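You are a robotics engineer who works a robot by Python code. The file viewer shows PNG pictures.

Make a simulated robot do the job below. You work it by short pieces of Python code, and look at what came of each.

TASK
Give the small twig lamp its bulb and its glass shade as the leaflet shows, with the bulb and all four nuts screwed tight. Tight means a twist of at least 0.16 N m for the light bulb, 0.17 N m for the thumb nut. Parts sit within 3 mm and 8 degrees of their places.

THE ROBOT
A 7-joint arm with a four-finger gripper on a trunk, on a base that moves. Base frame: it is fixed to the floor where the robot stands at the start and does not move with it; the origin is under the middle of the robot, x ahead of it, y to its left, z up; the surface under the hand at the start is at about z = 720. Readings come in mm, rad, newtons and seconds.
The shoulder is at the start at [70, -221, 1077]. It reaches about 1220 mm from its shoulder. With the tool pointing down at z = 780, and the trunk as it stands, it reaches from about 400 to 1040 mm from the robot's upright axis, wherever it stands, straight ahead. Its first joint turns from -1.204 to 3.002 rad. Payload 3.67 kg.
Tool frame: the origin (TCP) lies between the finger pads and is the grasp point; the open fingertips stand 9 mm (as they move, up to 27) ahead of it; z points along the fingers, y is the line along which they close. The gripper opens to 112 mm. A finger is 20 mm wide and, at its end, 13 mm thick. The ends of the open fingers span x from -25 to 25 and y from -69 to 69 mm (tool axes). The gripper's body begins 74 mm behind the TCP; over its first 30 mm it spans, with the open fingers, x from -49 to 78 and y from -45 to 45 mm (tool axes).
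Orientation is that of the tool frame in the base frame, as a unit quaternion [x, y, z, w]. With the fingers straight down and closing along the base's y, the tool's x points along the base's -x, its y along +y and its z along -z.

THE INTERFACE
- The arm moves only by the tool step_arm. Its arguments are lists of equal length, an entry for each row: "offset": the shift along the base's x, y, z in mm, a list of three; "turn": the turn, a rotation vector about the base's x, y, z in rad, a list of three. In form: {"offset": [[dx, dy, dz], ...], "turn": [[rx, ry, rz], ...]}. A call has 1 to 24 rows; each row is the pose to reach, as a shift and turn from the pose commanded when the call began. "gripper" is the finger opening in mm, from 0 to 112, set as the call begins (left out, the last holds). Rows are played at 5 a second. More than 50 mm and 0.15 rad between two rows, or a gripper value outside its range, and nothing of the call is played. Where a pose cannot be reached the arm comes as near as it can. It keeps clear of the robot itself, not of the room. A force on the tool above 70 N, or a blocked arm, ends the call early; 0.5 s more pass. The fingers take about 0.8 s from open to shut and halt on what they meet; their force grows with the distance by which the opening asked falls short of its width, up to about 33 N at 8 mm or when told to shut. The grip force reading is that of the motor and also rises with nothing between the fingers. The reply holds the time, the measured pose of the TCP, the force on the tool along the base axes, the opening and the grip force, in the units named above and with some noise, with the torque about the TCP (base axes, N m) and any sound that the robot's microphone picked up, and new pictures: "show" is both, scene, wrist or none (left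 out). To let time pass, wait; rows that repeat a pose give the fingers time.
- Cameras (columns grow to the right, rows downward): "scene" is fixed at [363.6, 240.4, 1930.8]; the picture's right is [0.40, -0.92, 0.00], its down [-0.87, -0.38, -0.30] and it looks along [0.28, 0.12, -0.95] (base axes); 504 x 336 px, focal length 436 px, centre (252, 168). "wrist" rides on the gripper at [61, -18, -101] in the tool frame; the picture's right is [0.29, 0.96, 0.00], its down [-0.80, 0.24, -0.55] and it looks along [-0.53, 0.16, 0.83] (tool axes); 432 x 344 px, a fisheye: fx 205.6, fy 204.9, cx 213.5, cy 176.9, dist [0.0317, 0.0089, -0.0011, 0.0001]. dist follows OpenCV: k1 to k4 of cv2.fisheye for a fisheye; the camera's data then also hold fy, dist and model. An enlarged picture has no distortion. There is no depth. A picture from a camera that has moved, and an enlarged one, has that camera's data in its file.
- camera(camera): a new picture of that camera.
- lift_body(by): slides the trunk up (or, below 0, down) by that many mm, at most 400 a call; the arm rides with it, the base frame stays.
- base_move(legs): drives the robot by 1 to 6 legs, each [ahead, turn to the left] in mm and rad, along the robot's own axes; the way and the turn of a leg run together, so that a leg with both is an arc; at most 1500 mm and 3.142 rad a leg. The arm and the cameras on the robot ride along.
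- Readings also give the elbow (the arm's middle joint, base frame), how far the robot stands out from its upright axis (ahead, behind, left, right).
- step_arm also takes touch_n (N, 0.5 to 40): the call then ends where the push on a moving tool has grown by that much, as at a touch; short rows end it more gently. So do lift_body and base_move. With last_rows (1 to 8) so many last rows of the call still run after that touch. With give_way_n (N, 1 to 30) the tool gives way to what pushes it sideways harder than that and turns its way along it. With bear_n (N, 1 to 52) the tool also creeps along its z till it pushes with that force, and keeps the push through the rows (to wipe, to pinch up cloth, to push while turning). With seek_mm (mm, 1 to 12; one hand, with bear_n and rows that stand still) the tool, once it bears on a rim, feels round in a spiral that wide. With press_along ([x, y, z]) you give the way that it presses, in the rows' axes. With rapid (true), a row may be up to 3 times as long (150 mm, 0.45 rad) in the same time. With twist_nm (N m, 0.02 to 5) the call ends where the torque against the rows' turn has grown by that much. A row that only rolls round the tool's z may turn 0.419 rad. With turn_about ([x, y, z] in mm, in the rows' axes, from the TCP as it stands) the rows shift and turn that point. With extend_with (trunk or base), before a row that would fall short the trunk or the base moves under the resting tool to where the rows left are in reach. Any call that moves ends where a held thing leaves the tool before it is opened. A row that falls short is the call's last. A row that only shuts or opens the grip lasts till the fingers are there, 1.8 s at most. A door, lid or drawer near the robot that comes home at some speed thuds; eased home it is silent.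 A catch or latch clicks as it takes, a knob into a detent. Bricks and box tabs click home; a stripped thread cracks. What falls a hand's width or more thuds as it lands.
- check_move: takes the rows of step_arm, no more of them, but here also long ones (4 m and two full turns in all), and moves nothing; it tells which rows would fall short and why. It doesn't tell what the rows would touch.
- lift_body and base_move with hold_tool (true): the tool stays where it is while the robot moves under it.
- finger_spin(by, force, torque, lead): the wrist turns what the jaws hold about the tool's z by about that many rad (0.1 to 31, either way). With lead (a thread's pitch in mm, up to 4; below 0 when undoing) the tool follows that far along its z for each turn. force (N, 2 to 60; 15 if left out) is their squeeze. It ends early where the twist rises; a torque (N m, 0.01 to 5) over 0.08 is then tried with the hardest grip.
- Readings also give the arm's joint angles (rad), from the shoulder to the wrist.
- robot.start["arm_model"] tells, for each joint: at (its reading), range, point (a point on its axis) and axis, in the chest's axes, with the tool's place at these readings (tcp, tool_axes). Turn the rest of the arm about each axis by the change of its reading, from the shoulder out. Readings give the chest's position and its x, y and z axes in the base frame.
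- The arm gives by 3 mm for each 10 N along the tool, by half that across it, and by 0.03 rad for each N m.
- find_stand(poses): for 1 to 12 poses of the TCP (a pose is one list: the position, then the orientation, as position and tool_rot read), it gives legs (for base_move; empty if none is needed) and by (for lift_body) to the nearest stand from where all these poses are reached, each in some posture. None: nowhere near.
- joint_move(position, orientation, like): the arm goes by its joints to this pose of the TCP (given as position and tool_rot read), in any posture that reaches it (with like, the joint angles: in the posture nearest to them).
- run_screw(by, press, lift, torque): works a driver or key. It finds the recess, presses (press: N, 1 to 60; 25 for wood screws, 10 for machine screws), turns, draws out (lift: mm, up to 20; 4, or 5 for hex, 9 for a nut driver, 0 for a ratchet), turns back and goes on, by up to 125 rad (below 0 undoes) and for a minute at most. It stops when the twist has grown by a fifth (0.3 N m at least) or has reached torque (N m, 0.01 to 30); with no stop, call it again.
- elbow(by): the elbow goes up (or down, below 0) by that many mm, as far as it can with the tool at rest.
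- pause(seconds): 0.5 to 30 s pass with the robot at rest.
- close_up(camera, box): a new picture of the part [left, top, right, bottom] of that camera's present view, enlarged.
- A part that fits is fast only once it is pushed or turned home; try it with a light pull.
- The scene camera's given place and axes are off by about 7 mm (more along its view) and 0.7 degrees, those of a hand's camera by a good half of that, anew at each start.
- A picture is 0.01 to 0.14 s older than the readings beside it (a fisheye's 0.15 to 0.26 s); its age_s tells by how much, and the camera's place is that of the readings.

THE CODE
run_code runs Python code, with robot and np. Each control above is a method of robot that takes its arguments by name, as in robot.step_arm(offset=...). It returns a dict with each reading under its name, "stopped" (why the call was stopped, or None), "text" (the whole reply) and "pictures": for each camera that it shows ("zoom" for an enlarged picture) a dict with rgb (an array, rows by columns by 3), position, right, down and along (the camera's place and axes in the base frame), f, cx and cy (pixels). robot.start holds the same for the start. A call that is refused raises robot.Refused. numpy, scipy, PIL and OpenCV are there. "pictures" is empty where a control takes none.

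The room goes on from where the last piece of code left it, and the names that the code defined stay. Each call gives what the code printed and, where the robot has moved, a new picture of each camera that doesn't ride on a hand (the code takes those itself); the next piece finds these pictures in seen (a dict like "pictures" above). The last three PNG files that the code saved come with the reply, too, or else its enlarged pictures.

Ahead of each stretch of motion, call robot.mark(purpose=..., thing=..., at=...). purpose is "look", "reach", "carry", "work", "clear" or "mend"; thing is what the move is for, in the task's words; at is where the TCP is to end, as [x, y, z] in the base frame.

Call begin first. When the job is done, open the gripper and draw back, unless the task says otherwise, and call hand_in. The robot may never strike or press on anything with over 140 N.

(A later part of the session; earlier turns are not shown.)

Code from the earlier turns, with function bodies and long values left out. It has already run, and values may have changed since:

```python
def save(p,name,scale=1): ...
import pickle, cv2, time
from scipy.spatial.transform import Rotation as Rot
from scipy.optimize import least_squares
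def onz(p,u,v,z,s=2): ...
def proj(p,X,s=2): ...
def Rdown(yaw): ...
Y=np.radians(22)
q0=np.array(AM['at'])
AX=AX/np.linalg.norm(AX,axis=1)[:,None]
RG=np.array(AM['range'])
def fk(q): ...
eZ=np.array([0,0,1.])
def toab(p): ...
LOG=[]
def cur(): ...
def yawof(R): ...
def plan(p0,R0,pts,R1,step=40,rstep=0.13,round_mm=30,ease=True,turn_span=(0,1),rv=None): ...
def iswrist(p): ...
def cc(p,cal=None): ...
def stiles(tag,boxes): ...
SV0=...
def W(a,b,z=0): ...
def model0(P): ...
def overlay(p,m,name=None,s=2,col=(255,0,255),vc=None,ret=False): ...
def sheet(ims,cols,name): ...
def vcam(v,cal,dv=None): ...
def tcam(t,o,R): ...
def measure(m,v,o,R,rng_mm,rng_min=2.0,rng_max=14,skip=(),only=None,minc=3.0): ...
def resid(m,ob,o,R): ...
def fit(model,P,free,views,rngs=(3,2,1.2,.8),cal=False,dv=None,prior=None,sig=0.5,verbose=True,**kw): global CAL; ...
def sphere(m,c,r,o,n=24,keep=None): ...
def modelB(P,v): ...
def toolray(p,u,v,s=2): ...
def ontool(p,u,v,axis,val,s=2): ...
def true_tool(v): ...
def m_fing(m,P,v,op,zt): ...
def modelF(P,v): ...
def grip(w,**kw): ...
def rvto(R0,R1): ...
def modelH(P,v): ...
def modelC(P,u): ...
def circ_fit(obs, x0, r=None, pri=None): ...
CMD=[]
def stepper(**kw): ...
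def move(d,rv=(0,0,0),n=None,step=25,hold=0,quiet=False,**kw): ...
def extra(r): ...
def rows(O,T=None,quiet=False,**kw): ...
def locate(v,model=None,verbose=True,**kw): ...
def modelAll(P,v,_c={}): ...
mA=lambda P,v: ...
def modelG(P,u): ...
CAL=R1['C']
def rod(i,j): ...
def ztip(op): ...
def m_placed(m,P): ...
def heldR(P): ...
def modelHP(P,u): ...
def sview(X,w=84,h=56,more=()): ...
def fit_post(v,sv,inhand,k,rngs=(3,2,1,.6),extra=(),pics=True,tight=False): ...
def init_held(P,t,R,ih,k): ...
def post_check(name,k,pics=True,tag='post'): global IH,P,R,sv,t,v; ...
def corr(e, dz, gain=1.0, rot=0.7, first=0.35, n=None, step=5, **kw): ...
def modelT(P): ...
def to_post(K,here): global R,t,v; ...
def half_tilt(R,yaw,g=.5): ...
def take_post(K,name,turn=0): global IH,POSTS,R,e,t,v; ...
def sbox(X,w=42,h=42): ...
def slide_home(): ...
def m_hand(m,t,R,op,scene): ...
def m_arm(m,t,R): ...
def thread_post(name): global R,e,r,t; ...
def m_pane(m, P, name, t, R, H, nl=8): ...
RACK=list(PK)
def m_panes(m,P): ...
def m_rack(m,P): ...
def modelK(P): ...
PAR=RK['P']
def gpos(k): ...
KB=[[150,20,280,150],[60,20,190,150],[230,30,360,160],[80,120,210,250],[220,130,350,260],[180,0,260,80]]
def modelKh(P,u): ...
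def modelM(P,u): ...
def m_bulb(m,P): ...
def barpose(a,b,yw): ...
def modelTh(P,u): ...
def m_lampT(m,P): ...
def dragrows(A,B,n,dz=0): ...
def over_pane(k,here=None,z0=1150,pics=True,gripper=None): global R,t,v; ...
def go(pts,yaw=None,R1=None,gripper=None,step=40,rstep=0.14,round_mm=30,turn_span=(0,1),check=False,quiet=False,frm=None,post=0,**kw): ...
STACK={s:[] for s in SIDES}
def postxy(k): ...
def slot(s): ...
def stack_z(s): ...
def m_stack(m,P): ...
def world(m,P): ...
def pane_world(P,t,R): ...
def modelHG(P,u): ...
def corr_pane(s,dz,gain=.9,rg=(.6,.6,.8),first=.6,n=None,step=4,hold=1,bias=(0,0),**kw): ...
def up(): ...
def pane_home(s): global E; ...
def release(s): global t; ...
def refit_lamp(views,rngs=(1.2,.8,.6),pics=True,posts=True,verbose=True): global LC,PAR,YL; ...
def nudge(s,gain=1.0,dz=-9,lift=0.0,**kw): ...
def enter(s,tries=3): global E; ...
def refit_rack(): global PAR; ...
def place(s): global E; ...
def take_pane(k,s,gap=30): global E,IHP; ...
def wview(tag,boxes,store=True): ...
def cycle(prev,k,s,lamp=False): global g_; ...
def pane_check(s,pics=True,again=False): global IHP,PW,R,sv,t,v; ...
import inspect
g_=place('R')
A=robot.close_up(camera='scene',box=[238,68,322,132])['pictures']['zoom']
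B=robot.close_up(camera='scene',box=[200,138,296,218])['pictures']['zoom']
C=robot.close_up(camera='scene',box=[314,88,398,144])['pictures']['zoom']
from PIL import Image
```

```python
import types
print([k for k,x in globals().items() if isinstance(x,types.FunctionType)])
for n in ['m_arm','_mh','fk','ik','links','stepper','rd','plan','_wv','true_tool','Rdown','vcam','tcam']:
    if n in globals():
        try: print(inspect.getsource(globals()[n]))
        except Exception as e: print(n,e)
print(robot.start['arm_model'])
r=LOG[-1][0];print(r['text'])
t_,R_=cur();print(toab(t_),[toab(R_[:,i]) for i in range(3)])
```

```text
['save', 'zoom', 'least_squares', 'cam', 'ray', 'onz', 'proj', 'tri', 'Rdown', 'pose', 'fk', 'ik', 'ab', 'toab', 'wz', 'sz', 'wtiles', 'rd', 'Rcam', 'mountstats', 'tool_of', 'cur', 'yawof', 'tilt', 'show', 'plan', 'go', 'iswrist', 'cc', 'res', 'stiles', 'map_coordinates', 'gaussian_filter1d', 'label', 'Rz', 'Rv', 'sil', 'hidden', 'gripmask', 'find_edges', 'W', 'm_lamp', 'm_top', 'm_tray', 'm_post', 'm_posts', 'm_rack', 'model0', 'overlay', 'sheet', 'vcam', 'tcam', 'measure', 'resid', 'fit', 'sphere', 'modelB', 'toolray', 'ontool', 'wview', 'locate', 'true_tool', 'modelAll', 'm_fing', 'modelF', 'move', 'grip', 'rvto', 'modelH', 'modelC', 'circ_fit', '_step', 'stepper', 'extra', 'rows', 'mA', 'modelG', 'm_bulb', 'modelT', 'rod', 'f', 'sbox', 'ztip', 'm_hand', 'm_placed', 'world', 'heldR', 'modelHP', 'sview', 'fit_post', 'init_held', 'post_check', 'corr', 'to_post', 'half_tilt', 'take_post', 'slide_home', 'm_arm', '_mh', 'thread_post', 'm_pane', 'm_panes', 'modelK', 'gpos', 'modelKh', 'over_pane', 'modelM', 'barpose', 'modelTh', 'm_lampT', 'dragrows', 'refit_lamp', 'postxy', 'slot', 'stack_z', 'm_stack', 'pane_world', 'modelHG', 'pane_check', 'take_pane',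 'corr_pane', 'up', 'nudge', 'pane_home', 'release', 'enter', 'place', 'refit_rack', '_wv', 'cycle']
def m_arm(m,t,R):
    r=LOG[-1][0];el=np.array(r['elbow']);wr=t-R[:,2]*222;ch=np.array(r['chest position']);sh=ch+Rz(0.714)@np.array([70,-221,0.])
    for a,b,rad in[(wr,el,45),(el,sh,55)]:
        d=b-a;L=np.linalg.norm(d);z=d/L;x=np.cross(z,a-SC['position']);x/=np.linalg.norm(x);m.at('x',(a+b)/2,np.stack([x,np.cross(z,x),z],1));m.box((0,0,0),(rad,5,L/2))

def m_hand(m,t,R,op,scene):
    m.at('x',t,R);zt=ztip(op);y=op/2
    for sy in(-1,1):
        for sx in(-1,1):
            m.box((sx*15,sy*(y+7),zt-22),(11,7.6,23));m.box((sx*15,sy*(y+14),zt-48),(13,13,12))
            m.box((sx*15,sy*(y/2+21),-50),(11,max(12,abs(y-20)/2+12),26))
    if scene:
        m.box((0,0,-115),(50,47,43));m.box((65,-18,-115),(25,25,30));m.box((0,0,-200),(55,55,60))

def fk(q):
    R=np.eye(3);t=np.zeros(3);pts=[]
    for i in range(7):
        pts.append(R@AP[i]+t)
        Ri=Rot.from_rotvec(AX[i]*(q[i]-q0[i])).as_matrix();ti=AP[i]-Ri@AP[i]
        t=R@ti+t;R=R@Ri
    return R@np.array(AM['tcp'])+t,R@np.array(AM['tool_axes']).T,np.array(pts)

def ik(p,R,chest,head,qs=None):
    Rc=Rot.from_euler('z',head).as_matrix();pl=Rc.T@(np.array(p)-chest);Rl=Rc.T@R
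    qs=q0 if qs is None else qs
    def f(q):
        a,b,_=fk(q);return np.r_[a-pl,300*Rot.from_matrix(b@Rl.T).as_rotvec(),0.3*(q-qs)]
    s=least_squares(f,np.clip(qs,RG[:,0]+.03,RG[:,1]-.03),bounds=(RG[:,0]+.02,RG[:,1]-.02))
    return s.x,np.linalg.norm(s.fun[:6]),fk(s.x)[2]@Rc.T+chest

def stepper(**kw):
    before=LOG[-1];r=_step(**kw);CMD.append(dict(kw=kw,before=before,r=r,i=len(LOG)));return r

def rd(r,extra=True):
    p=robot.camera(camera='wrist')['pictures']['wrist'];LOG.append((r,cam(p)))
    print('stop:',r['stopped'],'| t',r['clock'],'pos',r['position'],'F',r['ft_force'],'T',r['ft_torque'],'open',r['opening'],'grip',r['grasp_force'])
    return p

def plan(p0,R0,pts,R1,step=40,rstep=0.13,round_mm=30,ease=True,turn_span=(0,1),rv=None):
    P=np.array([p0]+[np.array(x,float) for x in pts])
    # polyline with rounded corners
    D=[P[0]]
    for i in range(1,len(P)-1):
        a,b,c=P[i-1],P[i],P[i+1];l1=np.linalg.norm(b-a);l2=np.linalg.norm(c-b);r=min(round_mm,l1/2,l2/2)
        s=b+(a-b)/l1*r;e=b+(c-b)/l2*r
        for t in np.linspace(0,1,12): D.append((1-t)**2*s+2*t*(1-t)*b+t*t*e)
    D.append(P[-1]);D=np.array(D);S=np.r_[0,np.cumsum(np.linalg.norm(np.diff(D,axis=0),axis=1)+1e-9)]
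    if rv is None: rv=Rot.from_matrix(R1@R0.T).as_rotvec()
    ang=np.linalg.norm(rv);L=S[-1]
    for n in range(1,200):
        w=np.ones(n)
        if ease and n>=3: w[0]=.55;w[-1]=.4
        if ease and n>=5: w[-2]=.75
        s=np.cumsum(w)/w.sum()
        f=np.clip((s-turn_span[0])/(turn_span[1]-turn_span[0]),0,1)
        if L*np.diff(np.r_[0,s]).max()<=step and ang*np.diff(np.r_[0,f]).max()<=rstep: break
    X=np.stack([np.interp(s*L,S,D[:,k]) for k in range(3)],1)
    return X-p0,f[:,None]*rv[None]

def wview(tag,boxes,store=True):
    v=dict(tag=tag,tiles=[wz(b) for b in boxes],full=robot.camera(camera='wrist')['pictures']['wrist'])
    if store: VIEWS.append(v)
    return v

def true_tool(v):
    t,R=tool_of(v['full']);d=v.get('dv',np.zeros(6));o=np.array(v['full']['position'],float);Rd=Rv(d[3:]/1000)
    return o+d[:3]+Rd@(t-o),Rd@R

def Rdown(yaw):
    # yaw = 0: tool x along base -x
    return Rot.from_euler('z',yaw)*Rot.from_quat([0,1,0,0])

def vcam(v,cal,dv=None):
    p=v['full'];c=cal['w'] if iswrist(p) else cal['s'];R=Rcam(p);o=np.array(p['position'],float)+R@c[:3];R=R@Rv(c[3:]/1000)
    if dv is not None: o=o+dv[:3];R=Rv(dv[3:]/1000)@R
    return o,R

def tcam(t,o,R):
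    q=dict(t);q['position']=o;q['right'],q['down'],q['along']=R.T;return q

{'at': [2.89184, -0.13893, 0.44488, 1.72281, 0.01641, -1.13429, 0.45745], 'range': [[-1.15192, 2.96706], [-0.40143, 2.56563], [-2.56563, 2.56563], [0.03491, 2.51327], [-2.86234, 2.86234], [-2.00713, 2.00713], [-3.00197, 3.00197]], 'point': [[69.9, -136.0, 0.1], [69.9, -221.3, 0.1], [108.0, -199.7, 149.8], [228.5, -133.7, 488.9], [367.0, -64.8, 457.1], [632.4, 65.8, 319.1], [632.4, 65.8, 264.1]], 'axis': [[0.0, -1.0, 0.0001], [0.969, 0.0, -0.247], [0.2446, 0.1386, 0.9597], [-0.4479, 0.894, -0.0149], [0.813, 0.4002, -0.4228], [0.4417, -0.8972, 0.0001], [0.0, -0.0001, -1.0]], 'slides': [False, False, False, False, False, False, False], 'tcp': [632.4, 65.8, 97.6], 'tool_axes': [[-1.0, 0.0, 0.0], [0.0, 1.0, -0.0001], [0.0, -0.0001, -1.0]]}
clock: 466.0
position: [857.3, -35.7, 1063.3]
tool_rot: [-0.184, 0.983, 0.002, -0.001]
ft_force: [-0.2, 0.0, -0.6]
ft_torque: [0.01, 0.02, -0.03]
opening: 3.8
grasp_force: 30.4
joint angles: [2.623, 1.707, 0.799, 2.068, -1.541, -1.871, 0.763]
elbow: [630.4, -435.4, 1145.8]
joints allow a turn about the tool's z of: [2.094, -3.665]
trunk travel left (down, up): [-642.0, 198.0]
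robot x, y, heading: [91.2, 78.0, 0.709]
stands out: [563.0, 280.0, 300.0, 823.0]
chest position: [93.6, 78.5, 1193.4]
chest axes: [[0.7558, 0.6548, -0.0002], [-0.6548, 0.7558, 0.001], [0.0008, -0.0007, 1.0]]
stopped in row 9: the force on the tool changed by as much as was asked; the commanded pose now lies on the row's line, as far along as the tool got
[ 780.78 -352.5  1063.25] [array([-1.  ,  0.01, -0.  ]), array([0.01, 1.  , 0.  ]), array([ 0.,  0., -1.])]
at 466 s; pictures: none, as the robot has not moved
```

```python
def swivel(r):
    ch=np.array(r['chest position']);Rc=np.array(r['chest axes']).T;sh=ch+Rc@np.array([69.9,-221.3,0]);q=np.array(r['joint angles']);pts=fk(q)[2]@Rc.T+ch
    wr=pts[5];el=np.array(r['elbow']);d=(wr-sh)/np.linalg.norm(wr-sh);u=eZ-d*d[2];u/=np.linalg.norm(u);rt=np.cross(d,u)
    return np.degrees(np.arctan2((el-sh)@rt,(el-sh)@u)),pts
last=None
for r,c in LOG:
    if 'chest position' not in r or abs(r['robot x, y, heading'][2]-.709)>.02: continue
    p=toab(np.array(r['position']))
    if last is not None and np.linalg.norm(p-last)<70: continue
    last=p;sw,pts=swivel(r);print(round(r['clock']),p.round(),round(np.degrees(yawof(Rot.from_quat(r['tool_rot']).as_matrix()))),'sw',round(sw),'el',toab(np.array(r['elbow'])).round(),'p4',toab(pts[4]).round(),'chz',r['chest position'][2])
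```

```text
4 [ 692.  307. 1173.] 41 sw -1 el [ 374.  -17. 1566.] p4 [ 482.   97. 1534.] chz 1076.9
9 [ 747.   22. 1186.] 55 sw 17 el [ 427. -213. 1682.] p4 [ 547. -136. 1613.] chz 1196.8
11 [ 791. -252. 1204.] 72 sw 90 el [ 476. -601. 1327.] p4 [ 595. -504. 1365.] chz 1198.9
15 [1007. -358.  966.] 112 sw 67 el [ 580. -534. 1313.] p4 [ 729. -499. 1282.] chz 1195.5
16 [1020. -363.  842.] 112 sw 58 el [ 617. -512. 1282.] p4 [ 760. -485. 1218.] chz 1197.1
23 [ 781. -273. 1045.] 112 sw 93 el [ 457. -626. 1212.] p4 [ 583. -528. 1232.] chz 1195.0
72 [1027. -299.  926.] 112 sw 66 el [ 619. -508. 1296.] p4 [ 763. -462. 1254.] chz 1194.9
79 [ 695. -192. 1242.] 112 sw 96 el [ 487. -598. 1314.] p4 [ 573. -481. 1372.] chz 1195.1
90 [ 701. -193. 1044.] 112 sw 90 el [ 477. -614. 1235.] p4 [ 571. -492. 1248.] chz 1195.0
95 [1026. -245.  916.] 112 sw 65 el [ 639. -482. 1300.] p4 [ 779. -424. 1255.] chz 1195.3
105 [ 701. -357. 1236.] 112 sw -21 el [ 403.  -55. 1683.] p4 [ 512. -152. 1630.] chz 1192.2
116 [ 700. -354. 1045.] 112 sw -14 el [ 501. -150. 1655.] p4 [ 584. -225. 1541.] chz 1193.6
122 [1026. -197.  914.] 112 sw -25 el [ 691.  -40. 1450.] p4 [ 819.  -85. 1363.] chz 1193.9
127 [ 860. -354. 1241.] 112 sw -21 el [ 497.  -95. 1649.] p4 [ 626. -178. 1612.] chz 1193.5
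138 [ 859. -357. 1046.] 111 sw -16 el [ 580. -147. 1601.] p4 [ 689. -218. 1509.] chz 1193.4
143 [1027. -149.  916.] 111 sw -22 el [ 686.  -26. 1457.] p4 [ 813.  -56. 1369.] chz 1195.6
149 [ 858. -196. 1235.] 21 sw -32 el [ 473.   35. 1631.] p4 [ 611.  -32. 1594.] chz 1193.7
161 [ 860. -196. 1046.] 21 sw -26 el [ 558.    7. 1588.] p4 [ 674.  -52. 1499.] chz 1194.0
163 [ 837.  -74. 1136.] 42 sw -24 el [ 458.   41. 1636.] p4 [ 595.   10. 1565.] chz 1196.1
168 [ 740. -310.  952.] -36 sw -13 el [ 577. -190. 1602.] p4 [ 629. -250. 1468.] chz 1195.8
185 [ 730.  -21. 1147.] 22 sw -18 el [ 362.   19. 1678.] p4 [ 497.   12. 1595.] chz 1194.4
189 [810. 345. 847.] 111 sw 4 el [ 608.  131. 1451.] p4 [ 690.  213. 1341.] chz 1193.7
198 [ 703. -260. 1156.] 112 sw 104 el [ 450. -628. 1206.] p4 [ 552. -525. 1266.] chz 1192.9
210 [ 704. -260.  991.] 112 sw 102 el [ 417. -636. 1116.] p4 [ 529. -530. 1144.] chz 1192.8
216 [845. 341. 847.] 111 sw 55 el [ 755.  -70. 1304.] p4 [ 809.   62. 1237.] chz 1192.7
224 [ 860. -259. 1172.] 112 sw 89 el [ 516. -581. 1310.] p4 [ 642. -497. 1342.] chz 1194.3
235 [ 864. -259.  989.] 112 sw 81 el [ 520. -589. 1265.] p4 [ 649. -500. 1251.] chz 1196.2
242 [814. 522. 845.] 111 sw 56 el [ 710.   92. 1259.] p4 [ 767.  232. 1207.] chz 1194.2
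249 [ 796. -193. 1171.] 22 sw 82 el [ 504. -572. 1358.] p4 [ 617. -466. 1379.] chz 1197.6
261 [ 798. -195.  993.] 22 sw 75 el [ 520. -580. 1312.] p4 [ 634. -469. 1285.] chz 1194.7
267 [845. 519. 846.] 111 sw 60 el [ 714.   90. 1237.] p4 [ 779.  225. 1192.] chz 1195.3
277 [ 794. -349. 1172.] 22 sw 105 el [ 455. -630. 1207.] p4 [ 579. -556. 1270.] chz 1188.7
289 [ 800. -354.  989.] 21 sw 99 el [ 418. -638. 1140.] p4 [ 557. -567. 1162.] chz 1190.9
295 [781. 326. 799.] 112 sw 61 el [ 763.  -90. 1259.] p4 [ 795.   46. 1189.] chz 1191.1
302 [ 702. -273. 1128.] 111 sw 104 el [ 436. -637. 1181.] p4 [ 540. -534. 1240.] chz 1190.9
311 [ 702. -272. 1028.] 111 sw 100 el [ 413. -641. 1147.] p4 [ 526. -537. 1184.] chz 1190.8
317 [742. 333. 800.] 111 sw 60 el [ 764.  -75. 1270.] p4 [ 779.   58. 1195.] chz 1193.2
323 [ 863. -277. 1130.] 111 sw 91 el [ 509. -592. 1270.] p4 [ 640. -509. 1301.] chz 1189.7
334 [ 862. -277. 1029.] 112 sw 87 el [ 505. -598. 1244.] p4 [ 638. -514. 1248.] chz 1188.0
340 [777. 507. 798.] 112 sw 60 el [ 721.   77. 1229.] p4 [ 763.  218. 1168.] chz 1189.0
348 [ 783. -194. 1129.] 22 sw 85 el [ 506. -584. 1317.] p4 [ 613. -472. 1336.] chz 1187.4
356 [ 786. -193. 1030.] 22 sw 80 el [ 513. -585. 1299.] p4 [ 622. -473. 1287.] chz 1187.3
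361 [744. 510. 798.] 111 sw 61 el [ 720.   78. 1234.] p4 [ 751.  221. 1171.] chz 1191.4
369 [ 784. -354. 1132.] 22 sw 105 el [ 438. -636. 1180.] p4 [ 568. -567. 1235.] chz 1191.3
378 [ 783. -354. 1028.] 21 sw 103 el [ 415. -640. 1135.] p4 [ 549. -567. 1172.] chz 1191.4
384 [712. 330. 799.] 111 sw 61 el [ 762.  -76. 1271.] p4 [ 770.   58. 1191.] chz 1188.7
392 [ 703. -273. 1129.] 112 sw 105 el [ 434. -636. 1177.] p4 [ 541. -535. 1239.] chz 1189.8
406 [673. 327. 797.] 112 sw 60 el [ 760.  -67. 1280.] p4 [ 755.   69. 1198.] chz 1191.8
412 [ 867. -271. 1130.] 112 sw 91 el [ 517. -587. 1272.] p4 [ 644. -506. 1302.] chz 1187.4
428 [711. 511. 802.] 112 sw 60 el [ 716.   80. 1244.] p4 [ 739.  226. 1179.] chz 1189.8
436 [ 783. -190. 1128.] 21 sw 83 el [ 503. -583. 1331.] p4 [ 613. -468. 1345.] chz 1188.3
450 [674. 510. 800.] 111 sw 59 el [ 712.   91. 1253.] p4 [ 722.  233. 1184.] chz 1192.3
458 [ 782. -348. 1132.] 22 sw 106 el [ 440. -633. 1177.] p4 [ 564. -562. 1235.] chz 1194.0
at 466 s; pictures: none, as the robot has not moved
```

```python
def iksw(p,yaw,sw,chz=1192,qs=None,R=None):
    r=LOG[-1][0];ch=np.array(r['chest position']);ch[2]=chz;Rc=np.array(r['chest axes']).T;sh=ch+Rc@np.array([69.9,-221.3,0])
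    R=Rdown(np.radians(yaw)).as_matrix() if R is None else R
    def f(q):
        a,b,pts=fk(q);pts=pts@Rc.T+ch;wr=pts[5];el=pts[3];d=(wr-sh)/np.linalg.norm(wr-sh);u=eZ-d*d[2];u/=np.linalg.norm(u);rt=np.cross(d,u)
        return np.r_[Rc@a+ch-p,300*Rot.from_matrix(Rc@b@R.T).as_rotvec(),3*(np.degrees(np.arctan2((el-sh)@rt,(el-sh)@u))-sw)]
    qs=np.array([2.1,.7,.95,1.8,-1.4,-1.2,0]) if qs is None else qs
    s=least_squares(f,qs,bounds=(RG[:,0]+.02,RG[:,1]-.02));return s.x,np.linalg.norm(s.fun),fk(s.x)[2]@Rc.T+ch
def lampdist(pts,ztop=1082):
    out=[]
    for a,b in[(pts[1],pts[3]),(pts[3],pts[4]),(pts[4],pts[5])]:
        X=np.array([toab(a+(b-a)*f) for f in np.linspace(0,1,60)]);D=np.maximum(abs(X-[PAR['La'],PAR['Lb'],(ztop+889)/2])-[96,96,(ztop-889)/2],0);out.append(np.linalg.norm(D,axis=1).min())
    return np.round(out)
Tc=np.array([PAR['Ta'],PAR['Tb']])
for nm,d,yw in[('B',(82,5),115.5),('F',(-82,-5),115.5),('R',(5,-82),25.5),('L',(-5,82),25.5)]:
    for sw in(40,55,65,75,90):
        q,e,pts=iksw(W(*(Tc+d),748),yw,sw);print(nm,sw,round(e,1),q.round(2),toab(pts[3]).round(),lampdist(pts))
for b in(-147,-209,-258,-320):
    for sw in(-20,20,50,65,80):
        q,e,pts=iksw(W(950,b,775),112,sw);print('nut',b,sw,round(e,1),q.round(2),toab(pts[3]).round(),toab(pts[5]).round(),lampdist(pts))
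```

```text
B 40 0.0 [ 1.93  0.43  0.54  1.73 -1.26 -0.7  -0.32] [ 755. -186. 1331.] [222. 162. 153.]
B 55 0.0 [ 1.79  0.58  0.79  1.73 -1.46 -0.9  -0.26] [ 760. -253. 1266.] [171.  98.  94.]
B 65 0.0 [ 1.67  0.66  0.98  1.73 -1.57 -1.04 -0.25] [ 756. -288. 1215.] [129.  55.  52.]
B 75 0.0 [ 1.53  0.72  1.19  1.73 -1.68 -1.17 -0.26] [ 747. -315. 1159.] [77. 14. 10.]
B 90 0.0 [ 1.27  0.76  1.54  1.73 -1.83 -1.38 -0.3 ] [ 725. -337. 1072.] [0. 0. 0.]
F 40 0.0 [ 1.99  0.41  0.51  2.1  -1.65 -0.63  0.22] [ 747. -181. 1358.] [243. 176. 162.]
F 55 0.0 [ 1.84  0.59  0.73  2.1  -1.73 -0.87  0.18] [ 755. -260. 1285.] [187. 105.  98.]
F 65 0.0 [ 1.71  0.69  0.9   2.1  -1.79 -1.02  0.14] [ 751. -303. 1227.] [141.  58.  52.]
F 75 0.0 [ 1.55  0.76  1.11  2.1  -1.85 -1.17  0.1 ] [ 739. -338. 1165.] [83. 14.  6.]
F 90 0.0 [ 1.25  0.83  1.47  2.1  -1.94 -1.39  0.02] [ 709. -371. 1067.] [0. 0. 0.]
R 40 0.0 [ 2.01  0.56  0.45  1.99 -1.51 -0.64  1.44] [ 737. -263. 1352.] [241. 149.  93.]
R 55 0.0 [ 1.87  0.74  0.69  1.99 -1.64 -0.87  1.44] [ 731. -338. 1281.] [188.  98.  44.]
R 65 0.0 [ 1.72  0.84  0.9   1.99 -1.71 -1.02  1.42] [ 721. -378. 1225.] [141.  58.  10.]
R 75 0.0 [ 1.54  0.91  1.14  1.99 -1.79 -1.17  1.39] [ 706. -408. 1164.] [88. 15.  0.]
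R 90 0.0 [ 1.19  0.96  1.58  1.99 -1.9  -1.39  1.33] [ 674. -432. 1069.] [61.  0.  0.]
L 40 0.0 [ 1.93  0.29  0.59  1.84 -1.35 -0.67  1.53] [ 752. -117. 1341.] [236. 217. 216.]
L 55 0.0 [ 1.79  0.45  0.81  1.84 -1.53 -0.88  1.57] [ 768. -186. 1273.] [176. 144. 147.]
L 65 0.0 [ 1.68  0.53  0.98  1.84 -1.63 -1.03  1.57] [ 769. -223. 1220.] [133.  93. 103.]
L 75 0.0 [ 1.54  0.6   1.16  1.84 -1.72 -1.17  1.55] [ 764. -253. 1162.] [80. 41. 66.]
L 90 0.0 [ 1.3   0.65  1.47  1.84 -1.86 -1.38  1.5 ] [ 743. -282. 1071.] [ 0.  0. 44.]
nut -147 -20 0.0 [ 2.05  0.04 -0.4   1.68  0.73 -0.52 -2.13] [ 716.  -29. 1401.] [ 950. -147.  997.] [299. 230.  63.]
nut -147 20 0.0 [ 2.13  0.53  0.07  1.68 -0.73 -0.52 -1.  ] [ 717. -266. 1401.] [ 950. -147.  997.] [279. 198.  26.]
nut -147 50 0.0 [ 1.99  0.89  0.54  1.68 -1.32 -0.86 -0.68] [ 690. -414. 1301.] [ 950. -147.  997.] [213. 126.   6.]
nut -147 65 0.0 [ 1.77  1.03  0.9   1.68 -1.51 -1.06 -0.64] [ 669. -462. 1228.] [ 950. -147.  997.] [167.  73.   0.]
nut -147 80 0.0 [ 1.42  1.11  1.39  1.68 -1.68 -1.27 -0.65] [ 646. -490. 1145.] [ 950. -147.  997.] [136.  29.   0.]
nut -209 -20 0.0 [ 2.05  0.12 -0.44  1.67  0.73 -0.52 -2.21] [ 726.  -71. 1400.] [ 950. -209.  997.] [287. 208.  28.]
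nut -209 20 0.0 [ 2.16  0.6   0.01  1.67 -0.73 -0.52 -1.1 ] [ 705. -307. 1400.] [ 950. -209.  997.] [281. 198.  23.]
nut -209 50 0.0 [ 2.03  0.97  0.48  1.67 -1.32 -0.87 -0.77] [ 665. -450. 1301.] [ 950. -209.  997.] [222. 127.   1.]
nut -209 65 0.0 [ 1.81  1.11  0.86  1.67 -1.51 -1.06 -0.73] [ 641. -497. 1227.] [ 950. -209.  997.] [190.  89.   0.]
nut -209 80 0.0 [ 1.38  1.19  1.43  1.67 -1.68 -1.27 -0.74] [ 615. -522. 1145.] [ 950. -209.  997.] [172.  71.   0.]
nut -258 -20 0.0 [ 2.05  0.19 -0.48  1.66  0.71 -0.53 -2.27] [ 731. -105. 1397.] [ 950. -258.  997.] [279. 198.  29.]
nut -258 20 0.0 [ 2.18  0.66 -0.03  1.66 -0.71 -0.53 -1.18] [ 695. -337. 1397.] [ 950. -258.  997.] [283. 196.  21.]
nut -258 50 0.0 [ 2.07  1.02  0.43  1.66 -1.31 -0.87 -0.85] [ 646. -476. 1299.] [ 950. -258.  997.] [232. 136.   0.]
nut -258 65 0.0 [ 1.83  1.17  0.83  1.66 -1.5  -1.07 -0.82] [ 618. -520. 1226.] [ 950. -258.  997.] [210. 112.   0.]
nut -258 80 0.0 [ 1.35  1.25  1.47  1.66 -1.67 -1.27 -0.82] [ 592. -543. 1144.] [ 950. -258.  997.] [199. 102.   0.]
nut -320 -20 0.0 [ 2.05  0.27 -0.51  1.62  0.69 -0.55 -2.33] [ 735. -149. 1392.] [ 950. -320.  997.] [270. 193.  29.]
nut -320 20 0.0 [ 2.21  0.73 -0.08  1.62 -0.69 -0.55 -1.29] [ 680. -372. 1392.] [ 950. -320.  997.] [284. 193.  17.]
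nut -320 50 0.0 [ 2.13  1.09  0.36  1.62 -1.29 -0.88 -0.97] [ 621. -504. 1296.] [ 950. -320.  997.] [247. 155.   0.]
nut -320 65 0.0 [ 1.88  1.24  0.78  1.62 -1.49 -1.07 -0.92] [ 591. -546. 1224.] [ 950. -320.  997.] [233. 143.   4.]
nut -320 80 0.0 [ 1.28  1.32  1.54  1.62 -1.66 -1.27 -0.92] [ 563. -566. 1143.] [ 950. -320.  997.] [228. 139.   3.]
at 466 s; pictures: none, as the robot has not moved
```

```python
def jac(q):
    p,Rm,pts=fk(q);J=np.zeros((6,7));Rr=np.eye(3)
    for i in range(7):
        ax=Rr@AX[i];J[:3,i]=np.cross(ax,p-pts[i]);J[3:,i]=300*ax;Rr=Rr@Rv(AX[i]*(q[i]-q0[i]))
    return p,Rm,J,pts
def simq(q,ch,Rc,poses,w=np.ones(7),pull=0.,qr=None):
    q=np.array(q,float);out=[]
    for p,Rm in poses:
        pl=Rc.T@(p-ch);Rl=Rc.T@Rm
        for it in range(4):
            a,b,J,pts=jac(q);e=np.r_[pl-a,300*Rot.from_matrix(Rl@b.T).as_rotvec()];Jw=J/w;Jp=np.linalg.pinv(Jw);q=q+Jp@e/w
            if pull and it==0: q=q+((np.eye(7)-Jp@Jw)@(pull*(qr-q)*w))/w
        out.append((q.copy(),fk(q)[2]@Rc.T+ch))
    return out
TESTS=[]
for c in CMD:
    b=c['before'][0];O=np.array(c['kw']['offset']);T=np.array(c['kw']['turn'])
    if np.linalg.norm(O[-1])>250 and c['r']['clock']>200 and c['r']['stopped'] is None:
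        R0=Rot.from_quat(b['tool_rot']).as_matrix();TESTS.append((b,[(np.array(b['position'])+o,Rv(t_)@R0) for o,t_ in zip(O,T)],c['r']))
print(len(TESTS))
for b,poses,r in TESTS[-10:]:
    o=simq(b['joint angles'],np.array(b['chest position']),np.array(b['chest axes']).T,poses)
    print(o[-1][0].round(2),np.array(r['joint angles']).round(2),(o[-1][1][3]-r['elbow']).round())
```

```text
22
[ 1.7  -0.06  1.04  1.31 -1.29 -1.09  0.03] [ 1.69 -0.06  1.04  1.31 -1.29 -1.09  0.04] [-1. -1. -1.]
[ 2.87  1.65  0.69  2.03 -1.46 -1.97  0.78] [ 2.65  1.63  0.88  2.03 -1.44 -1.94  0.78] [  2.   4. -22.]
[ 1.77  0.25  0.98  1.79 -1.48 -1.01  0.22] [ 1.77  0.25  1.    1.79 -1.48 -1.02  0.22] [ 1. -1.  1.]
[ 2.5   1.63  1.05  2.26 -1.34 -1.92 -0.55] [ 2.52  1.63  1.03  2.26 -1.34 -1.92 -0.55] [2. 0. 3.]
[ 1.79  0.22  0.97  1.85 -1.49 -0.99  0.31] [ 1.78  0.23  0.97  1.86 -1.5  -0.99  0.31] [-4.  3.  4.]
[ 2.39  1.38  0.96  1.9  -1.37 -1.72 -0.75] [ 2.4   1.37  0.96  1.89 -1.37 -1.72 -0.75] [-3. -7. -2.]
[ 1.71 -0.07  1.03  1.38 -1.29 -1.07  0.11] [ 1.71 -0.07  1.04  1.38 -1.31 -1.08  0.11] [-1.  3. -1.]
[ 2.73  1.28  0.61  2.12 -1.25 -1.58  1.03] [ 2.72  1.28  0.63  2.12 -1.25 -1.58  1.04] [-1.  0.  2.]
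[ 1.73 -0.09  1.02  1.44 -1.31 -1.05  0.18] [ 1.73 -0.09  1.02  1.44 -1.32 -1.05  0.19] [ 1. -0. -1.]
[ 2.88  1.67  0.68  2.03 -1.47 -1.99  0.77] [ 2.68  1.64  0.85  2.04 -1.45 -1.94  0.78] [  1.   2. -23.]
at 466 s; pictures: none, as the robot has not moved
```

```python
def simpath(q,p0,R0,pts,R1,ch=None,Rc=None,**kw):
    r=LOG[-1][0];ch=np.array(r['chest position']) if ch is None else ch;Rc=np.array(r['chest axes']).T if Rc is None else Rc
    O,T=plan(p0,R0,pts,R1,kw.get('step',48),.14,kw.get('round_mm',60),True,kw.get('turn_span',(0,1)))
    return simq(q,ch,Rc,[(p0+o,Rv(t_)@R0) for o,t_ in zip(O,T)]),len(O)
t_,R_=cur();h=toab(t_);qn=LOG[-1][0]['joint angles']
for nm,d,yw in[('B',(82,5),115.5),('F',(-82,-5),115.5),('R',(5,-82),25.5),('L',(-5,82),25.5)]:
    G=Tc+d
    o,n=simpath(qn,t_,R_,[W(h[0],h[1],1150),W((h[0]+G[0])/2,-60,1150),W(G[0],G[1]-20,900),W(*G,748)],Rdown(np.radians(yw)).as_matrix(),turn_span=(.15,.8))
    print(nm,n,o[-1][0].round(2),toab(o[-1][1][3]).round(),np.min([lampdist(x[1]) for x in o],0),lampdist(o[-1][1]))
p=robot.close_up(camera='scene',box=[420,40,504,160])['pictures']['zoom'];save(p,'a.png',2)
import glob;print(len(glob.glob('pics/*')),sorted(glob.glob('pics/*'))[-8:])
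```

```text
B 20 [ 1.75  0.61  0.86  1.73 -1.51 -0.95 -0.25] [ 759. -267. 1247.] [157.  82.  79.] [157.  82.  79.]
F 20 [ 1.79  0.63  0.8   2.1  -1.76 -0.93  0.16] [ 754. -279. 1262.] [169.  86.  79.] [169.  86.  79.]
R 18 [ 1.86  0.75  0.71  1.99 -1.65 -0.88  1.44] [ 731. -341. 1278.] [185.  96.  42.] [185.  96.  42.]
L 19 [ 1.81  0.43  0.79  1.84 -1.52 -0.86  1.57] [ 767. -180. 1280.] [182. 152. 154.] [182. 152. 154.]
3610 ['pics/995_wrist.json', 'pics/995_wrist.png', 'pics/996_zoom.json', 'pics/996_zoom.png', 'pics/997_zoom.json', 'pics/997_zoom.png', 'pics/998_scene.json', 'pics/998_scene.png']
at 466 s; pictures: a.png
```

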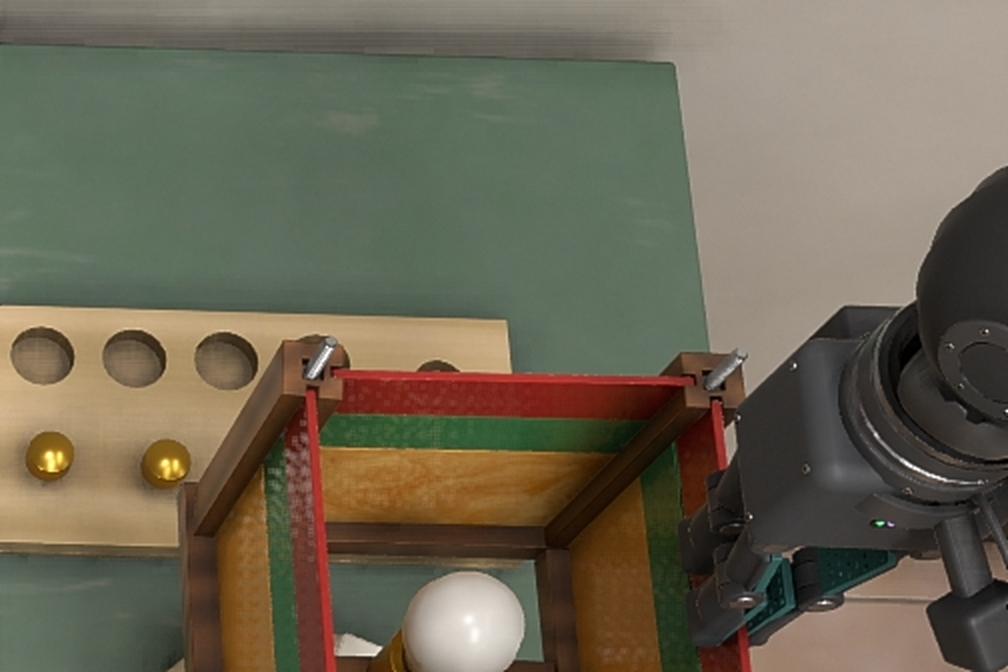

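```python
import json,re
fs=sorted(glob.glob('pics/*_scene.png'),key=lambda s:int(re.findall(r'(\d+)_',s)[0]))
print(len(fs),fs[-12:]);print(open(fs[-1].replace('.png','.json')).read()[:600])
ims=[np.array(Image.open(f).convert('RGB')) for f in fs[-24:]]
sheet([i[::2,::2] for i in ims],6,'a.png')
```

```text
98 ['pics/1581_scene.png', 'pics/1607_scene.png', 'pics/1613_scene.png', 'pics/1701_scene.png', 'pics/1739_scene.png', 'pics/1805_scene.png', 'pics/1825_scene.png', 'pics/1851_scene.png', 'pics/1917_scene.png', 'pics/1937_scene.png', 'pics/1963_scene.png', 'pics/2016_scene.png']
{"position": [363.6, 240.4, 1930.8], "right": [0.4019, -0.9157, 0.0], "down": [-0.8727, -0.3831, -0.3028], "along": [0.2773, 0.1217, -0.953], "f": 435.6, "cx": 252.0, "cy": 168.0, "age_s": 0.095}
at 466 s; pictures: a.png
```

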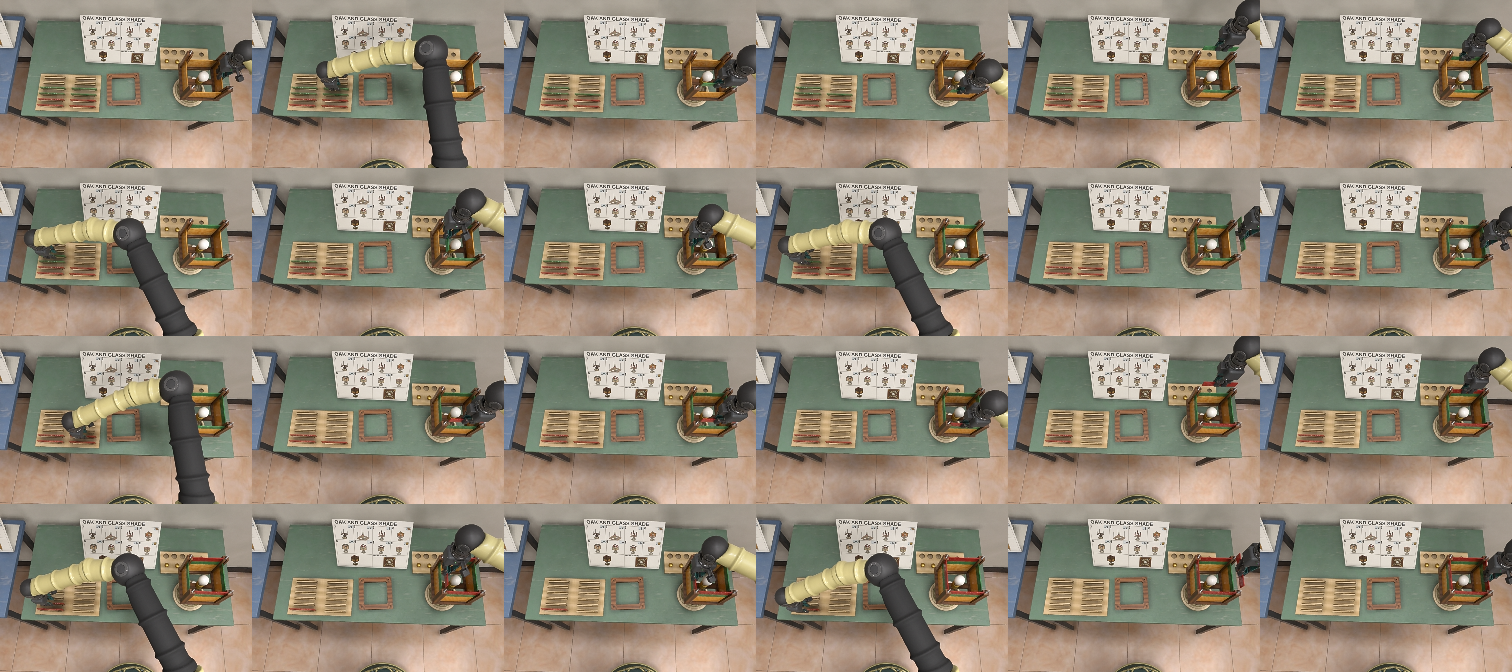

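```python
im=np.array(Image.open(fs[-12]).convert('RGB'));r=[x[0] for x in LOG if abs(x[0]['clock']-384.5)<.3][0]
sw,pts=swivel(r);S=3;I=cv2.resize(im,None,fx=S,fy=S,interpolation=cv2.INTER_CUBIC);c_=cc(SV0['full'])
for a,b,rad in[(pts[3],pts[5],45),(pts[1],pts[3],50)]:
    d=b-a;x=np.cross(d,a-np.array(c_['position']));x/=np.linalg.norm(x)
    for s in(-1,0,1):
        P_=[tuple((np.array(proj(c_,p+s*rad*x,1))*S).astype(int)) for p in(a,b)];cv2.line(I,P_[0],P_[1],(255,0,255),1)
Image.fromarray(I).save('a.png')
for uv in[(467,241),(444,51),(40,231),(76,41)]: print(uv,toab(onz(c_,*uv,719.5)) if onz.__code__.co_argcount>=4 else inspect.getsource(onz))
```

```text
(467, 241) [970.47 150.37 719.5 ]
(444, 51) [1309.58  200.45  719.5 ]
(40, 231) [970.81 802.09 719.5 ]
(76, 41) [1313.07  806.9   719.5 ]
at 466 s; pictures: a.png
```

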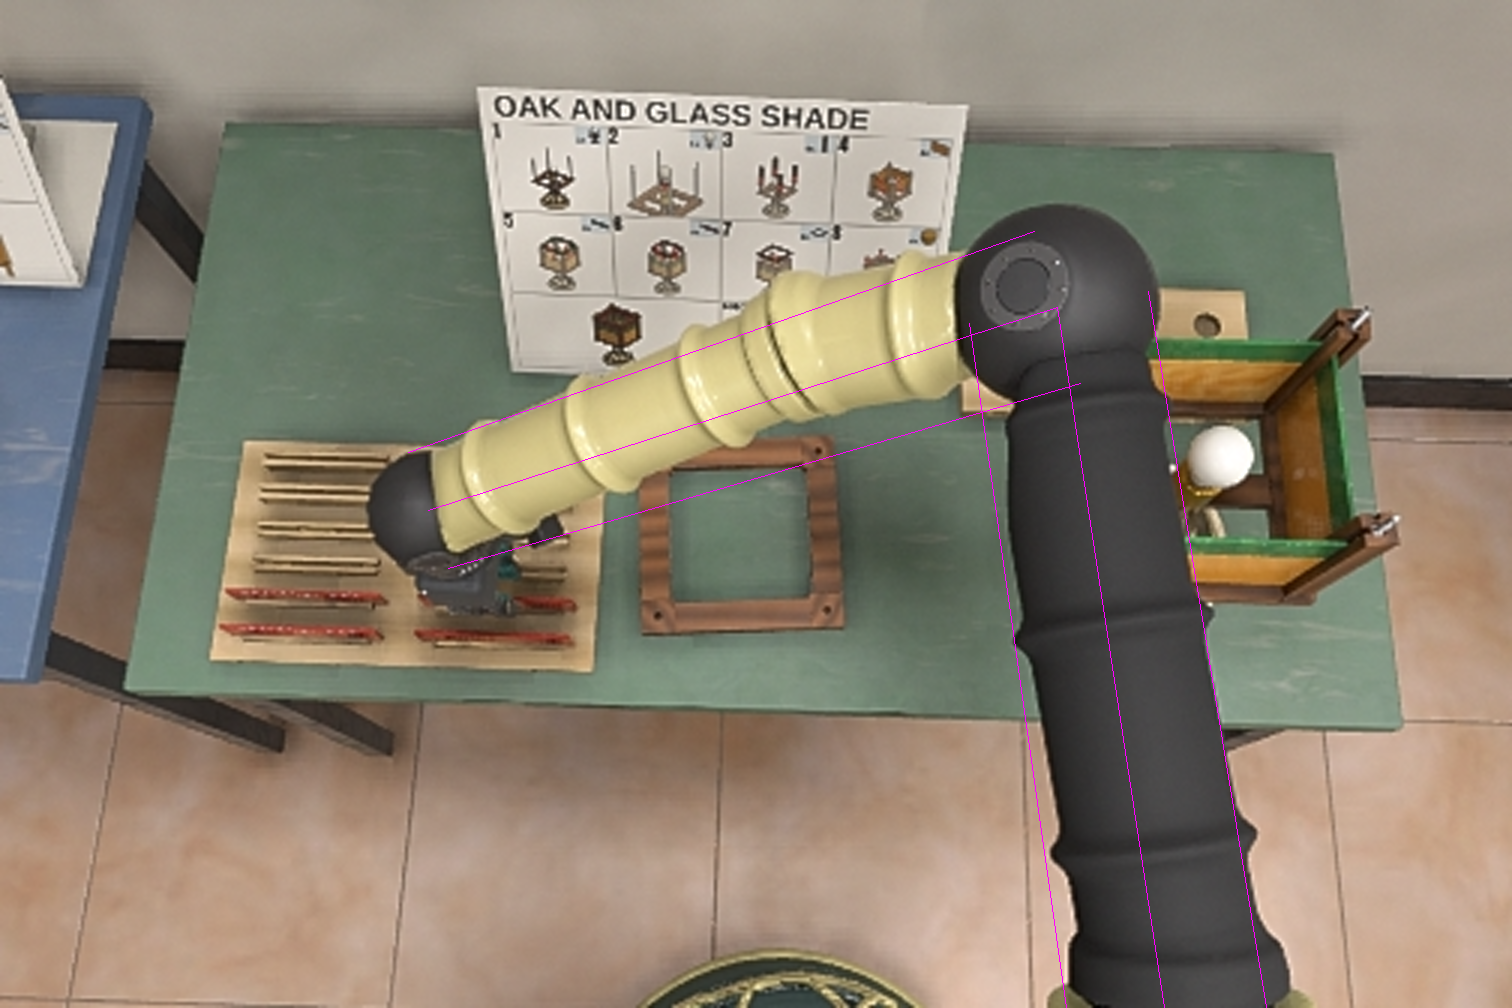

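```python
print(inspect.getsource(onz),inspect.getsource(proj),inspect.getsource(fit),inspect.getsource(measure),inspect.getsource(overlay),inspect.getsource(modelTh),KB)
PAR['Tth']=12.
def m_top2(m,P,t,R):
    m.at('top',t,R);H=P['TH'];I=P['TI'];th=P['Tth']
    m.rect(H,H,0,10,trim=.03);m.rect(I,I,0,7,trim=.08)
    m.name='topB';m.rect(H,H,-th,10,trim=.03);m.rect(I,I,-th,7,trim=.08)
    for i in(-1,1):
        m.box((i*(H+I)/2,0,-th/2),((H-I)/2,H,th/2));m.box((0,i*(H+I)/2,-th/2),(H,(H-I)/2,th/2))
        for j in(-1,1): m.name='hole';m.circ((i*P['Ls'],j*P['Ls'],0),P['Tr'],10)
def modelO(P,u=None):
    m=M();m_top2(m,P,W(P['Ta'],P['Tb'],P['Tz']),Rz(Y+P['Tyaw']/1000));return m.done()
svT=stiles('top',[(200,138),(200,164),(212,150)])
F_=fit(modelO,PAR,['Ta','Tb','Tyaw','TH','TI','Tr'],[svT],rngs=(1.2,.8,.6),only=['top','hole'])
sheet([overlay(x,F_['m'][0],s=1.4,ret=True) for x in svT['tiles'][:2]],2,'a.png')
```

```text
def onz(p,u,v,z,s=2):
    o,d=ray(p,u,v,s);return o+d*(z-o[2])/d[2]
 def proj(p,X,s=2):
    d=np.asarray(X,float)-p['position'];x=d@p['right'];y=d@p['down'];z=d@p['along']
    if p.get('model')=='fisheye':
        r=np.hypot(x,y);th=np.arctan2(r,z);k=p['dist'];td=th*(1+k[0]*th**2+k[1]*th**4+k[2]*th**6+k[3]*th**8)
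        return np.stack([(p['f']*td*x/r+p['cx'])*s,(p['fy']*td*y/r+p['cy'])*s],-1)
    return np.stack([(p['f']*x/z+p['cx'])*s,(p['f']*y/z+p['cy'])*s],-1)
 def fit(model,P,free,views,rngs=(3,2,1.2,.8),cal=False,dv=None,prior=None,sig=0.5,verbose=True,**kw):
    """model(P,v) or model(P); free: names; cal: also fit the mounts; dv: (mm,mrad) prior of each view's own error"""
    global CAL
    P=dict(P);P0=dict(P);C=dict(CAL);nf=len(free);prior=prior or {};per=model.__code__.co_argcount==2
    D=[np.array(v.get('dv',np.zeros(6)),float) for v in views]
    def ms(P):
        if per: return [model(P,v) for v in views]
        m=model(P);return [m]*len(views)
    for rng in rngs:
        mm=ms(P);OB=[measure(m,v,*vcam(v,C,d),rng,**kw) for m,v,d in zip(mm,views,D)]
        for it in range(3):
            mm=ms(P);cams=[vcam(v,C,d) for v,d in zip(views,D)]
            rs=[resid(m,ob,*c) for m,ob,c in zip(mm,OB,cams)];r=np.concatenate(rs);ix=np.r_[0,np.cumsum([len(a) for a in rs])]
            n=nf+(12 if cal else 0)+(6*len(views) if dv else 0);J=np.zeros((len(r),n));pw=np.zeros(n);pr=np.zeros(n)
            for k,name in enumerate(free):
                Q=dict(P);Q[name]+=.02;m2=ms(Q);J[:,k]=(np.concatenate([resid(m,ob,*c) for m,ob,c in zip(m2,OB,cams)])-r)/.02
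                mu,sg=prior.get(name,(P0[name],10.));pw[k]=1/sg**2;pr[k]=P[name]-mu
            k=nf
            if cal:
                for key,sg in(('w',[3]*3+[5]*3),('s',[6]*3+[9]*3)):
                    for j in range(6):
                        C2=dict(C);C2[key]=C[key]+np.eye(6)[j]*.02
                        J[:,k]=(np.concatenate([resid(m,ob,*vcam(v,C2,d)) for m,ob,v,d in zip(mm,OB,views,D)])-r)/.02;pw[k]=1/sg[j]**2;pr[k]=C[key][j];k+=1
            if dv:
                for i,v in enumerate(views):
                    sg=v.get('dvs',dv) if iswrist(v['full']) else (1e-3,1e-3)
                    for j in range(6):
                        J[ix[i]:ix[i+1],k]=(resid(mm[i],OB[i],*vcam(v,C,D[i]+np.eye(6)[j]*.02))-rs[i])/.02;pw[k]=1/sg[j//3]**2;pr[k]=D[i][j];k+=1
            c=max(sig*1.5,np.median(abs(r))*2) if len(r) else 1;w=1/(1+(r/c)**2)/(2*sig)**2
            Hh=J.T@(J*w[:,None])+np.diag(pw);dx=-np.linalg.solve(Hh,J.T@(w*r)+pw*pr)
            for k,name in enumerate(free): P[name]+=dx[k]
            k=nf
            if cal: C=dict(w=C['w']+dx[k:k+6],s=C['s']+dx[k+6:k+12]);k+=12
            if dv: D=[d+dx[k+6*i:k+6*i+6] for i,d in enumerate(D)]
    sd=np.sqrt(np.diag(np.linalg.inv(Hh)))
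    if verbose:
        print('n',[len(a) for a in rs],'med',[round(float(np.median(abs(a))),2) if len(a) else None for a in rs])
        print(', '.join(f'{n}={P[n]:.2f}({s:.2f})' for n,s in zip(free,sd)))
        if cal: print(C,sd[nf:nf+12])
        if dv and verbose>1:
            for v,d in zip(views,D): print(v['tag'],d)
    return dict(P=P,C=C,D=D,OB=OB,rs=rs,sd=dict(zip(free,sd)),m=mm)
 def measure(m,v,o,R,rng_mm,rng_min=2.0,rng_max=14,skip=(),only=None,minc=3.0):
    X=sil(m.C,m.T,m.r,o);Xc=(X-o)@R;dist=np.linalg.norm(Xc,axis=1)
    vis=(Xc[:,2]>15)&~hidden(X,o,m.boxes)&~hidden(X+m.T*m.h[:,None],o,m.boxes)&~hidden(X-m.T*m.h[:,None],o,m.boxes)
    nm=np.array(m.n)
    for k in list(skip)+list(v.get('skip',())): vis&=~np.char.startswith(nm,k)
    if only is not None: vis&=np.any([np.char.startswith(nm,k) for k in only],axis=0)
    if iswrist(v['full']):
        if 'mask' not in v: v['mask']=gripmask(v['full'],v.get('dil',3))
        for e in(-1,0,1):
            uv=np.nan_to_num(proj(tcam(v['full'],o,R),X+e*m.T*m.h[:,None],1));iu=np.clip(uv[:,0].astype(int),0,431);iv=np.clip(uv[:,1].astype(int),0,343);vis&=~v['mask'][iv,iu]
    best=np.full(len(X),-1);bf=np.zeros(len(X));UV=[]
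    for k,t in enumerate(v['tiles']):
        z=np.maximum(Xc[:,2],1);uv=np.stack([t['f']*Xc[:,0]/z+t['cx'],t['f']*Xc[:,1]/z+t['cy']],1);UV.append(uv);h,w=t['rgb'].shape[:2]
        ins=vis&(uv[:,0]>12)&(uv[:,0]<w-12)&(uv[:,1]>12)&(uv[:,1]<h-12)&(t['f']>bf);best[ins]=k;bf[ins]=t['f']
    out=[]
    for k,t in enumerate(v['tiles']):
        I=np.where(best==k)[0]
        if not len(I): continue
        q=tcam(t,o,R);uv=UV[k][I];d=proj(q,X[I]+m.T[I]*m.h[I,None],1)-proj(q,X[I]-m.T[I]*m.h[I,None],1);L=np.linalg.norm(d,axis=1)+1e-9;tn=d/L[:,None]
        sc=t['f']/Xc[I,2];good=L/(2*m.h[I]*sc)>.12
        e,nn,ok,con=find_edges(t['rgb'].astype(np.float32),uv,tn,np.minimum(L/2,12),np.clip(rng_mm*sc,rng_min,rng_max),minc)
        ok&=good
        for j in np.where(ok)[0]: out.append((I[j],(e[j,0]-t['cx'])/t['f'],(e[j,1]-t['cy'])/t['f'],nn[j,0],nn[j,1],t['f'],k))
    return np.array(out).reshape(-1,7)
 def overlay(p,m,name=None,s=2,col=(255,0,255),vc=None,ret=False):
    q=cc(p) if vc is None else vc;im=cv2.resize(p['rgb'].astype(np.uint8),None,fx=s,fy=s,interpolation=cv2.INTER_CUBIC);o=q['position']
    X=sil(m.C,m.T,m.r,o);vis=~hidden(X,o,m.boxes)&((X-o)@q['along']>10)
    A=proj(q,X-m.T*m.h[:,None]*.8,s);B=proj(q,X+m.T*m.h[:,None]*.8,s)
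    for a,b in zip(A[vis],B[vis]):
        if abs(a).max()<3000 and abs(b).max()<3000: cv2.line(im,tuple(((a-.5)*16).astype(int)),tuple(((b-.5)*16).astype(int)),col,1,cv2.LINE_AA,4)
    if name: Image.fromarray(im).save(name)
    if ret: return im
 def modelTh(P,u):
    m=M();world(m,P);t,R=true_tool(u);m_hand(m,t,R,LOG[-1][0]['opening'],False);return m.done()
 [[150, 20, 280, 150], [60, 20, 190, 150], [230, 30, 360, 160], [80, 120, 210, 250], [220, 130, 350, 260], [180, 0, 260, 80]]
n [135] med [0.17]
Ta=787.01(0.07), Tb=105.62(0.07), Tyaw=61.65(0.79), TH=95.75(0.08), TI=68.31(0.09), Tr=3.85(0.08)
at 466 s; pictures: a.png
```

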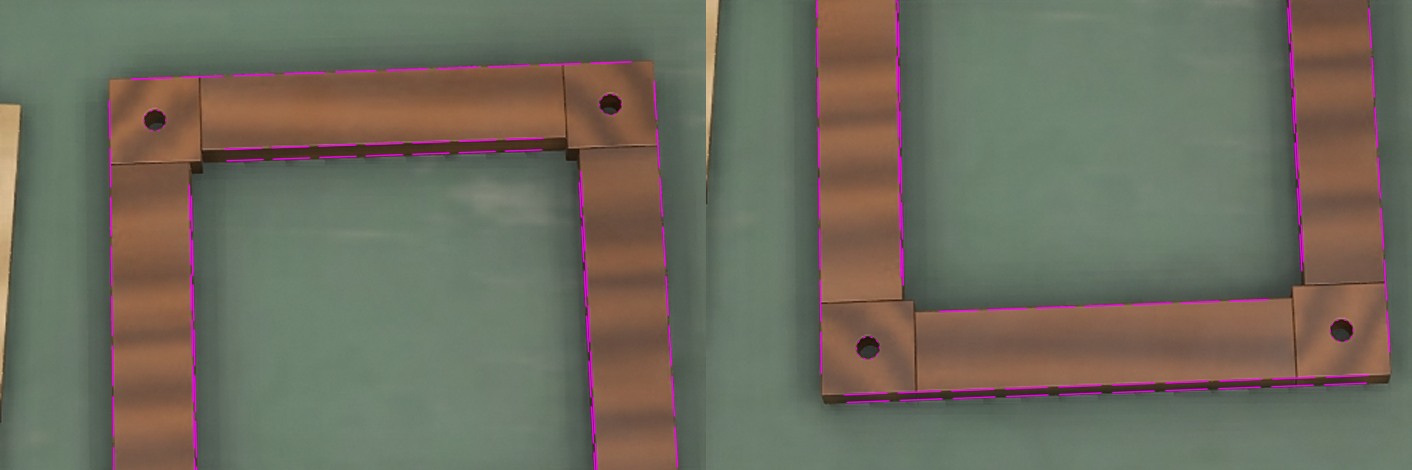

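```python
for k in('Ta','Tb','Tyaw','Tr'): PAR[k]=F_['P'][k]
PAR['Tr']=3.85
RT=Rz(Y+PAR['Tyaw']/1000);YT=22+np.degrees(PAR['Tyaw']/1000)+90
gT=W(PAR['Ta'],PAR['Tb'],748.2)+RT@np.array([82.,0,0]);G=toab(gT);print(G,YT)
t,R=cur();h=toab(t)
robot.mark(purpose='clear',thing='glass pane',at=[float(t[0]),float(t[1]),1150.])
r=grip(44,quiet=True);assert r['opening']>40;STACK['R'].append('r')
robot.mark(purpose='reach',thing='top frame',at=gT.tolist())
go([W(h[0],h[1],1160),W((h[0]+G[0])/2,-50,1150),W(G[0],G[1]-15,900),W(G[0],G[1],G[2]+32)],YT,round_mm=60,step=48,turn_span=(.15,.8),post=1)
def modelOh(P,u):
    m=M();world(m,P);m_top2(m,P,W(P['Ta'],P['Tb'],P['Tz']),Rz(Y+P['Tyaw']/1000));m_rack(m,P);t,R=true_tool(u);m_hand(m,t,R,LOG[-1][0]['opening'],not iswrist(u['full']));return m.done()
TB=[[170,10,290,130],[260,20,380,140],[310,70,430,190],[80,30,200,150],[160,100,280,220],[280,150,400,270]]
v=wview('t',TB,store=False);t,R=locate(v,modelOh,rngs=(3,2,1,.7),only=['top','hole']);print('grasp point - tcp',toab(gT-t))
sheet([overlay(x,modelOh(PAR,v),s=1.1,ret=True,vc=tcam(x,*vcam(v,CAL,v['dv']))) for x in v['tiles'][:5]]+[v['full']['rgb']],3,'a.png')
```

```text
[860.85 158.96 748.2 ] 115.53256648114319
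stop: None | t 466.8 pos [858.0, -35.8, 1063.2] F [0.8, 0.3, 0.2] T [0.02, 0.0, 0.02] open 44.1 grip 0.1
['mean force: [0.16, 0.04, -0.12]']
stop: None | t 472.0 pos [710.7, 514.2, 781.0] F [0.5, 0.3, 1.0] T [0.0, 0.0, 0.0] open 44.1 grip 0.0
tcp [711.3  514.45 780.7 ] ab [852.22 210.53 780.7 ] yaw 115.56 tilt [ 0.13 -0.05]
q [1.749, 0.466, 0.935, 1.679, -1.454, -1.011, -0.175] elbow [782.9, 112.6, 1256.6]
n 9 med 0.76 dv [-3.54  2.46 -3.16  3.35 -2.02 -1.18] | true [850.24 214.4  777.61] yaw 115.5 tilt [0.24 0.15]
grasp point - tcp [ 10.61 -55.43 -29.41]
at 472 s; pictures: scene, a.png
```

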